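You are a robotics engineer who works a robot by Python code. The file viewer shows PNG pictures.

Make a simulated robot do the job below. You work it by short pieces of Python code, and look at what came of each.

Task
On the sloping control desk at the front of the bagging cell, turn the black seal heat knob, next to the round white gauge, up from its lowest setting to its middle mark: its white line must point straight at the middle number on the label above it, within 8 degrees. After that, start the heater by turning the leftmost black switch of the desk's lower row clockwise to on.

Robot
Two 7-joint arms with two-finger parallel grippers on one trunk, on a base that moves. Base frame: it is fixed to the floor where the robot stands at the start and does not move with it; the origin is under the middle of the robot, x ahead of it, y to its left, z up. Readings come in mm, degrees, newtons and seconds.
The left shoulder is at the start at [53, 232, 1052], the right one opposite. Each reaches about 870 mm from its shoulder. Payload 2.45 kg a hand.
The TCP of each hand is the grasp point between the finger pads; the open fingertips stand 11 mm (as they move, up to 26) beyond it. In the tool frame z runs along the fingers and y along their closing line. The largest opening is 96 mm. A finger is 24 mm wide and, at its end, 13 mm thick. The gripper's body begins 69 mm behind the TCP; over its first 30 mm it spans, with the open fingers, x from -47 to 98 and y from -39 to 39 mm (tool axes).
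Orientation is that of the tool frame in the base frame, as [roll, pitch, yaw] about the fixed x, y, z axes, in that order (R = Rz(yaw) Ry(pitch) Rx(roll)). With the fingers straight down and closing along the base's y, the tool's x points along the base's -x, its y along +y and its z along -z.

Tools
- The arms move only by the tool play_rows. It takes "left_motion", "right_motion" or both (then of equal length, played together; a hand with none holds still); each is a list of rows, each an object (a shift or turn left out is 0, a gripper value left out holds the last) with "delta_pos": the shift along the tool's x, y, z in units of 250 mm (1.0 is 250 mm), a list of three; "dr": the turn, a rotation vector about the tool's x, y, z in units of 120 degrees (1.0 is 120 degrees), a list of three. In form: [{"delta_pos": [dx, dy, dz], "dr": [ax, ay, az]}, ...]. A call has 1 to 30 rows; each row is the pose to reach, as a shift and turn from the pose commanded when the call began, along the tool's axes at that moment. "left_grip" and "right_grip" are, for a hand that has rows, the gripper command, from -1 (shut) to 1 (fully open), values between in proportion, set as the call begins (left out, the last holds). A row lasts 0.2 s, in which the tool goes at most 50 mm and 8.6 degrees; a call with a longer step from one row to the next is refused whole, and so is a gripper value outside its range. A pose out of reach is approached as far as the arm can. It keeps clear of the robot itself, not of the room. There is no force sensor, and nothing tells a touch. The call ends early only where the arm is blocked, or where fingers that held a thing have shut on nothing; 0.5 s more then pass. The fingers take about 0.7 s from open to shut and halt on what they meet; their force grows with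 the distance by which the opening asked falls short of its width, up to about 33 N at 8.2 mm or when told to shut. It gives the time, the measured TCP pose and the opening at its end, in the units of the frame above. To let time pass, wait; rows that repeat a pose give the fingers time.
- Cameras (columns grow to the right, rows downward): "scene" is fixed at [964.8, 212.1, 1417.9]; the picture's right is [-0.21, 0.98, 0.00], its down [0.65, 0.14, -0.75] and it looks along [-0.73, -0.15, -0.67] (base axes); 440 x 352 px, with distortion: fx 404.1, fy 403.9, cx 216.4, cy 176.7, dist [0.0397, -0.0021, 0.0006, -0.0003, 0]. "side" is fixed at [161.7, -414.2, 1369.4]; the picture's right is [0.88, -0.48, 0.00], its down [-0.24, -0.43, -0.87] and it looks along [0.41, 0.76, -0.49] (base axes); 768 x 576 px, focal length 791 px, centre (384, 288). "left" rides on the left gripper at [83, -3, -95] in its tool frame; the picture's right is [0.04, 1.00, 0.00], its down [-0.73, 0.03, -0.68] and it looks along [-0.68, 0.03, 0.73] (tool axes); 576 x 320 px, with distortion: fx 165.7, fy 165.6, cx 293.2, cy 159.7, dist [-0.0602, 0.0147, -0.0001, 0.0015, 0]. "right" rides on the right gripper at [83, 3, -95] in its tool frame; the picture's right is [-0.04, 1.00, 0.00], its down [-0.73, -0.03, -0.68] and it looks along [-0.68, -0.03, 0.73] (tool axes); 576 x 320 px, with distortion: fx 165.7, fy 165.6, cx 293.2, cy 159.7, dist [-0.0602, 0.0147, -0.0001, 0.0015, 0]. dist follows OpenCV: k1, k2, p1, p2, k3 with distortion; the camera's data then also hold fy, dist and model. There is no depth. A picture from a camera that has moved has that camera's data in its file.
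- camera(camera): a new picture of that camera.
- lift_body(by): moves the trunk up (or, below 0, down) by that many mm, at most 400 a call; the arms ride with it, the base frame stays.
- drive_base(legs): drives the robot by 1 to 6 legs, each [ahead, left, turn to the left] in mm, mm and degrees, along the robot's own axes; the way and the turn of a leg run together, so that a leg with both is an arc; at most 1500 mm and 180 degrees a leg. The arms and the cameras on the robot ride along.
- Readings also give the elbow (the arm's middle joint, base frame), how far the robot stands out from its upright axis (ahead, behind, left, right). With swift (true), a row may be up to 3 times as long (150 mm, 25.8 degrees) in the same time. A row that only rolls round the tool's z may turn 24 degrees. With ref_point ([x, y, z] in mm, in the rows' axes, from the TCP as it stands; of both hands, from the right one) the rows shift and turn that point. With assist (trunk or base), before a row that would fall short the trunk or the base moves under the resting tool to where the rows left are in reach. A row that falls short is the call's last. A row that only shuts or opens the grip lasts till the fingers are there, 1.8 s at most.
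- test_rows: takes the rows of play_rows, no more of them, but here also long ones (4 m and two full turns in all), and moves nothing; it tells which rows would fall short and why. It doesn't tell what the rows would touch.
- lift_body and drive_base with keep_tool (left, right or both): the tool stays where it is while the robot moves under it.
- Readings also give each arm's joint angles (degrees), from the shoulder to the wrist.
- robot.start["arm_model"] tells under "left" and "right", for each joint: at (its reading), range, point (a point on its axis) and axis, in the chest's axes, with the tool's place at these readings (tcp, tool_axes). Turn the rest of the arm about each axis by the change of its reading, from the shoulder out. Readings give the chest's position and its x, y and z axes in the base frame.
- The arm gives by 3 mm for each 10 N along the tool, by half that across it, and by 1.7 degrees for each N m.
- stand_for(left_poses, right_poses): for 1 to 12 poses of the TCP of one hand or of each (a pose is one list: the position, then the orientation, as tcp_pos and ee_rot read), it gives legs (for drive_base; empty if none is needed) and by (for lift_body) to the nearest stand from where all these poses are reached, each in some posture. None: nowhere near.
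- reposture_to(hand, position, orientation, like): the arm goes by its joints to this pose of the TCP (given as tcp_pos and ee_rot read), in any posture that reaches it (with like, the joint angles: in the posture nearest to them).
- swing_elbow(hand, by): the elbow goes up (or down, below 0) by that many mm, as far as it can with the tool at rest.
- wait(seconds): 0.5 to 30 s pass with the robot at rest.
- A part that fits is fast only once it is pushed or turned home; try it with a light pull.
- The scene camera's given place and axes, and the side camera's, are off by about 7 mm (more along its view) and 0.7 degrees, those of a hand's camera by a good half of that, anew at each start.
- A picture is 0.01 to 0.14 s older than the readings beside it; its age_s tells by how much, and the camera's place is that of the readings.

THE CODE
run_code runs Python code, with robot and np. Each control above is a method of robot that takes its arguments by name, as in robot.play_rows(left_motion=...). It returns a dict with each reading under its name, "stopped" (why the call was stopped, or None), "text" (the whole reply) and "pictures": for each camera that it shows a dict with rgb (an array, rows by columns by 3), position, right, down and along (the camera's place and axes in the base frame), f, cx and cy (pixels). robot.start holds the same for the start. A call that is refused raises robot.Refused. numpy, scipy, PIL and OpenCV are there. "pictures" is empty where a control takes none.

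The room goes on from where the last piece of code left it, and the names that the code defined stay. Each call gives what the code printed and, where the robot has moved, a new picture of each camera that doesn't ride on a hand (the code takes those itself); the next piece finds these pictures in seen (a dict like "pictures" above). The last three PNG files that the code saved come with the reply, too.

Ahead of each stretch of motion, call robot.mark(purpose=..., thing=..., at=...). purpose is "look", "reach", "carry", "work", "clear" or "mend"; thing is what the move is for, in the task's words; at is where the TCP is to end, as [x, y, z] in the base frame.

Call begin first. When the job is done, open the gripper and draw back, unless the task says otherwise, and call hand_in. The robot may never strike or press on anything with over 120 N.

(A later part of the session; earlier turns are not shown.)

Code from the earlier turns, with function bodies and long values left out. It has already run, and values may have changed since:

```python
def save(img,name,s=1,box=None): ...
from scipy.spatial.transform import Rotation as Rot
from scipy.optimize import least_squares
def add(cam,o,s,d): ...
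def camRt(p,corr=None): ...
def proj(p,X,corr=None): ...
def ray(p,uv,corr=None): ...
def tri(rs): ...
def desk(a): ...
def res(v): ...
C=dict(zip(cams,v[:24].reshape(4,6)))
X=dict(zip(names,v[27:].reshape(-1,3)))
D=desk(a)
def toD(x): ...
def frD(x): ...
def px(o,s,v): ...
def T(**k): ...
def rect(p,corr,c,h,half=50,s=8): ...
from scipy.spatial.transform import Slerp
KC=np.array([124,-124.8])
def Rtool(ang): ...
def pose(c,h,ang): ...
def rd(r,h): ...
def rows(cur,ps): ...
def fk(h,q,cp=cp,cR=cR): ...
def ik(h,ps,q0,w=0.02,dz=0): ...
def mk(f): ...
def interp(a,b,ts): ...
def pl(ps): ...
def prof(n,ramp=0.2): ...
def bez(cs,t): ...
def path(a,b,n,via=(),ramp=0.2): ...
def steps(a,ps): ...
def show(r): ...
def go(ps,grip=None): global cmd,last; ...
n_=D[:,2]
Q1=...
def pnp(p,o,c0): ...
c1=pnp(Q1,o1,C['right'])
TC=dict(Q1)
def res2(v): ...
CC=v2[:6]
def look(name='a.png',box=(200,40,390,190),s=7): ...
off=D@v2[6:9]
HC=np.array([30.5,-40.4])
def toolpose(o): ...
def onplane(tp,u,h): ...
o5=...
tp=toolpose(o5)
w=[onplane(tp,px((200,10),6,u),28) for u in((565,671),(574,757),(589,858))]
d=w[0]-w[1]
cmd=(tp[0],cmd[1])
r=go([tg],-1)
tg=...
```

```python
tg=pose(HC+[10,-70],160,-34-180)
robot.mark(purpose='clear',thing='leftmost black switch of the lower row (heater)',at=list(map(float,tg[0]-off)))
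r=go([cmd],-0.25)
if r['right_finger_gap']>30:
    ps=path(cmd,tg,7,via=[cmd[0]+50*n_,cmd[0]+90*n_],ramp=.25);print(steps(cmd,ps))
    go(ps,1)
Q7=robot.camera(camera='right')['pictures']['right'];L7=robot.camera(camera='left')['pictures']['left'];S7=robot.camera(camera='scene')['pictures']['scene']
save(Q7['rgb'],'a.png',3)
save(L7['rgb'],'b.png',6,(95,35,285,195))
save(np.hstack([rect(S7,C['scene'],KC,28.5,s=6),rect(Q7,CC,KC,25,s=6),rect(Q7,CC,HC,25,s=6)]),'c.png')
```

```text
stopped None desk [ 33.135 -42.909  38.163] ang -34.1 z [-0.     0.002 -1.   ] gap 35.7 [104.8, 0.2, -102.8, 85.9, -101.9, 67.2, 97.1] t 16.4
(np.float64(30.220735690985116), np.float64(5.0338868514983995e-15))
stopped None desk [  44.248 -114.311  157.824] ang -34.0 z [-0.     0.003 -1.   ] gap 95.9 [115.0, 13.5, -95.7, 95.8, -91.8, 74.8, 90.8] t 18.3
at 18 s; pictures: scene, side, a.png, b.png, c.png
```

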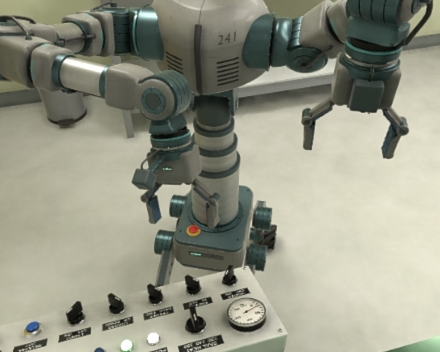

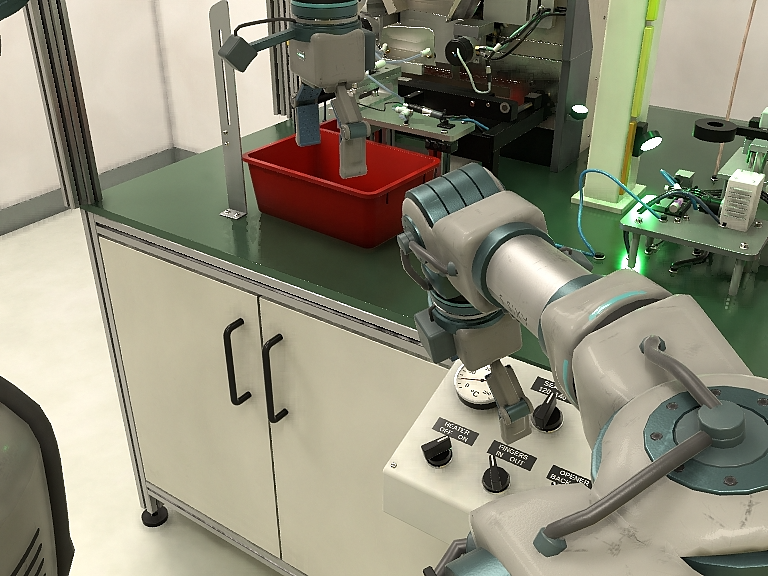

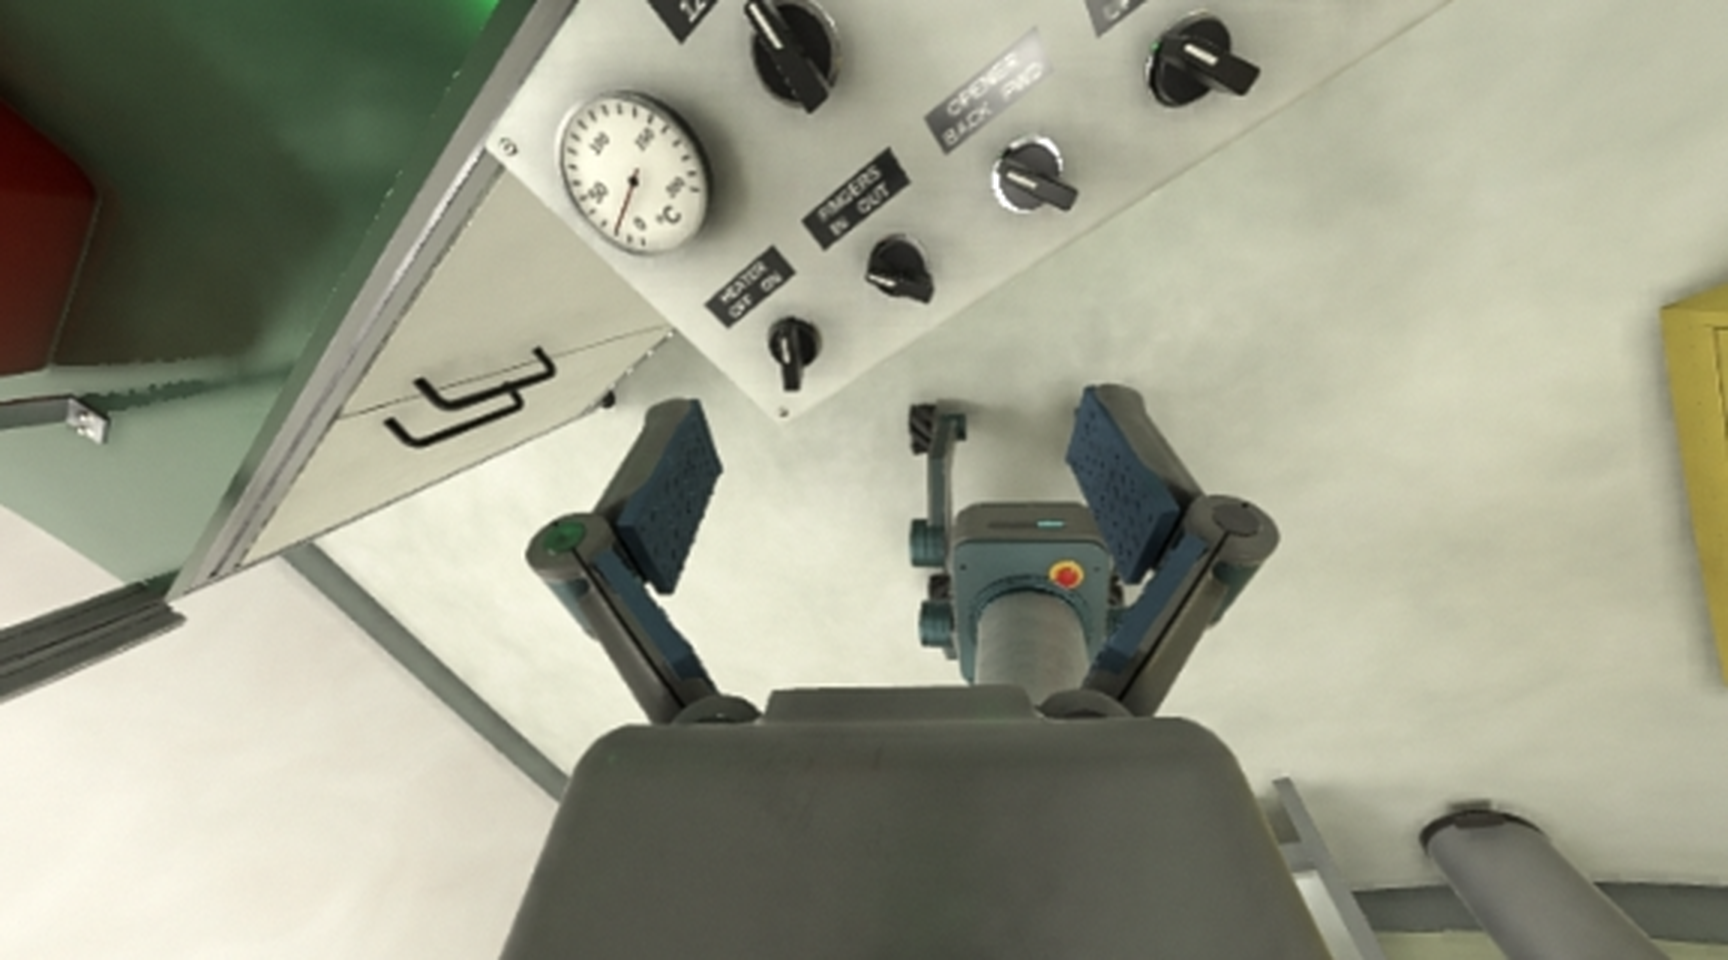

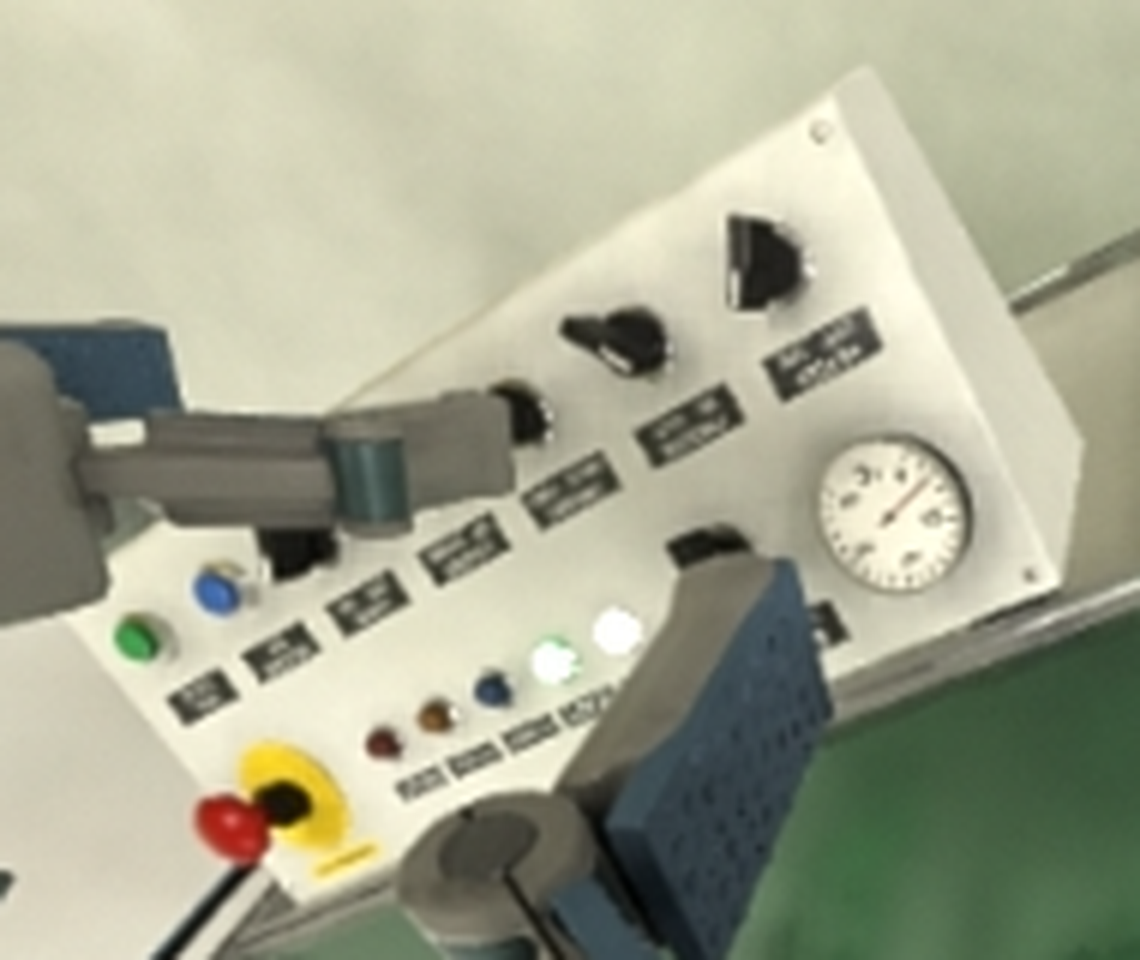

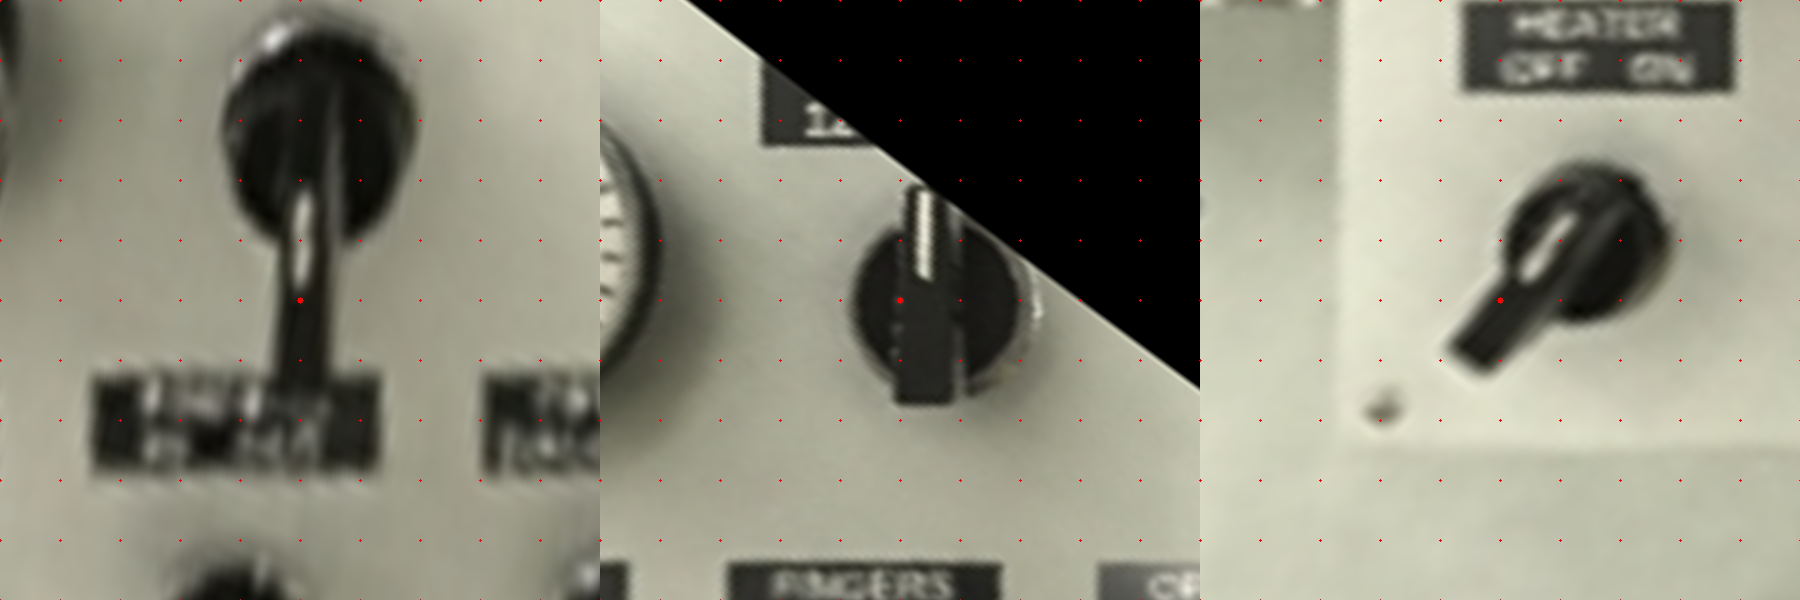

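Request:
hand_in()

```text
Handed in.
```

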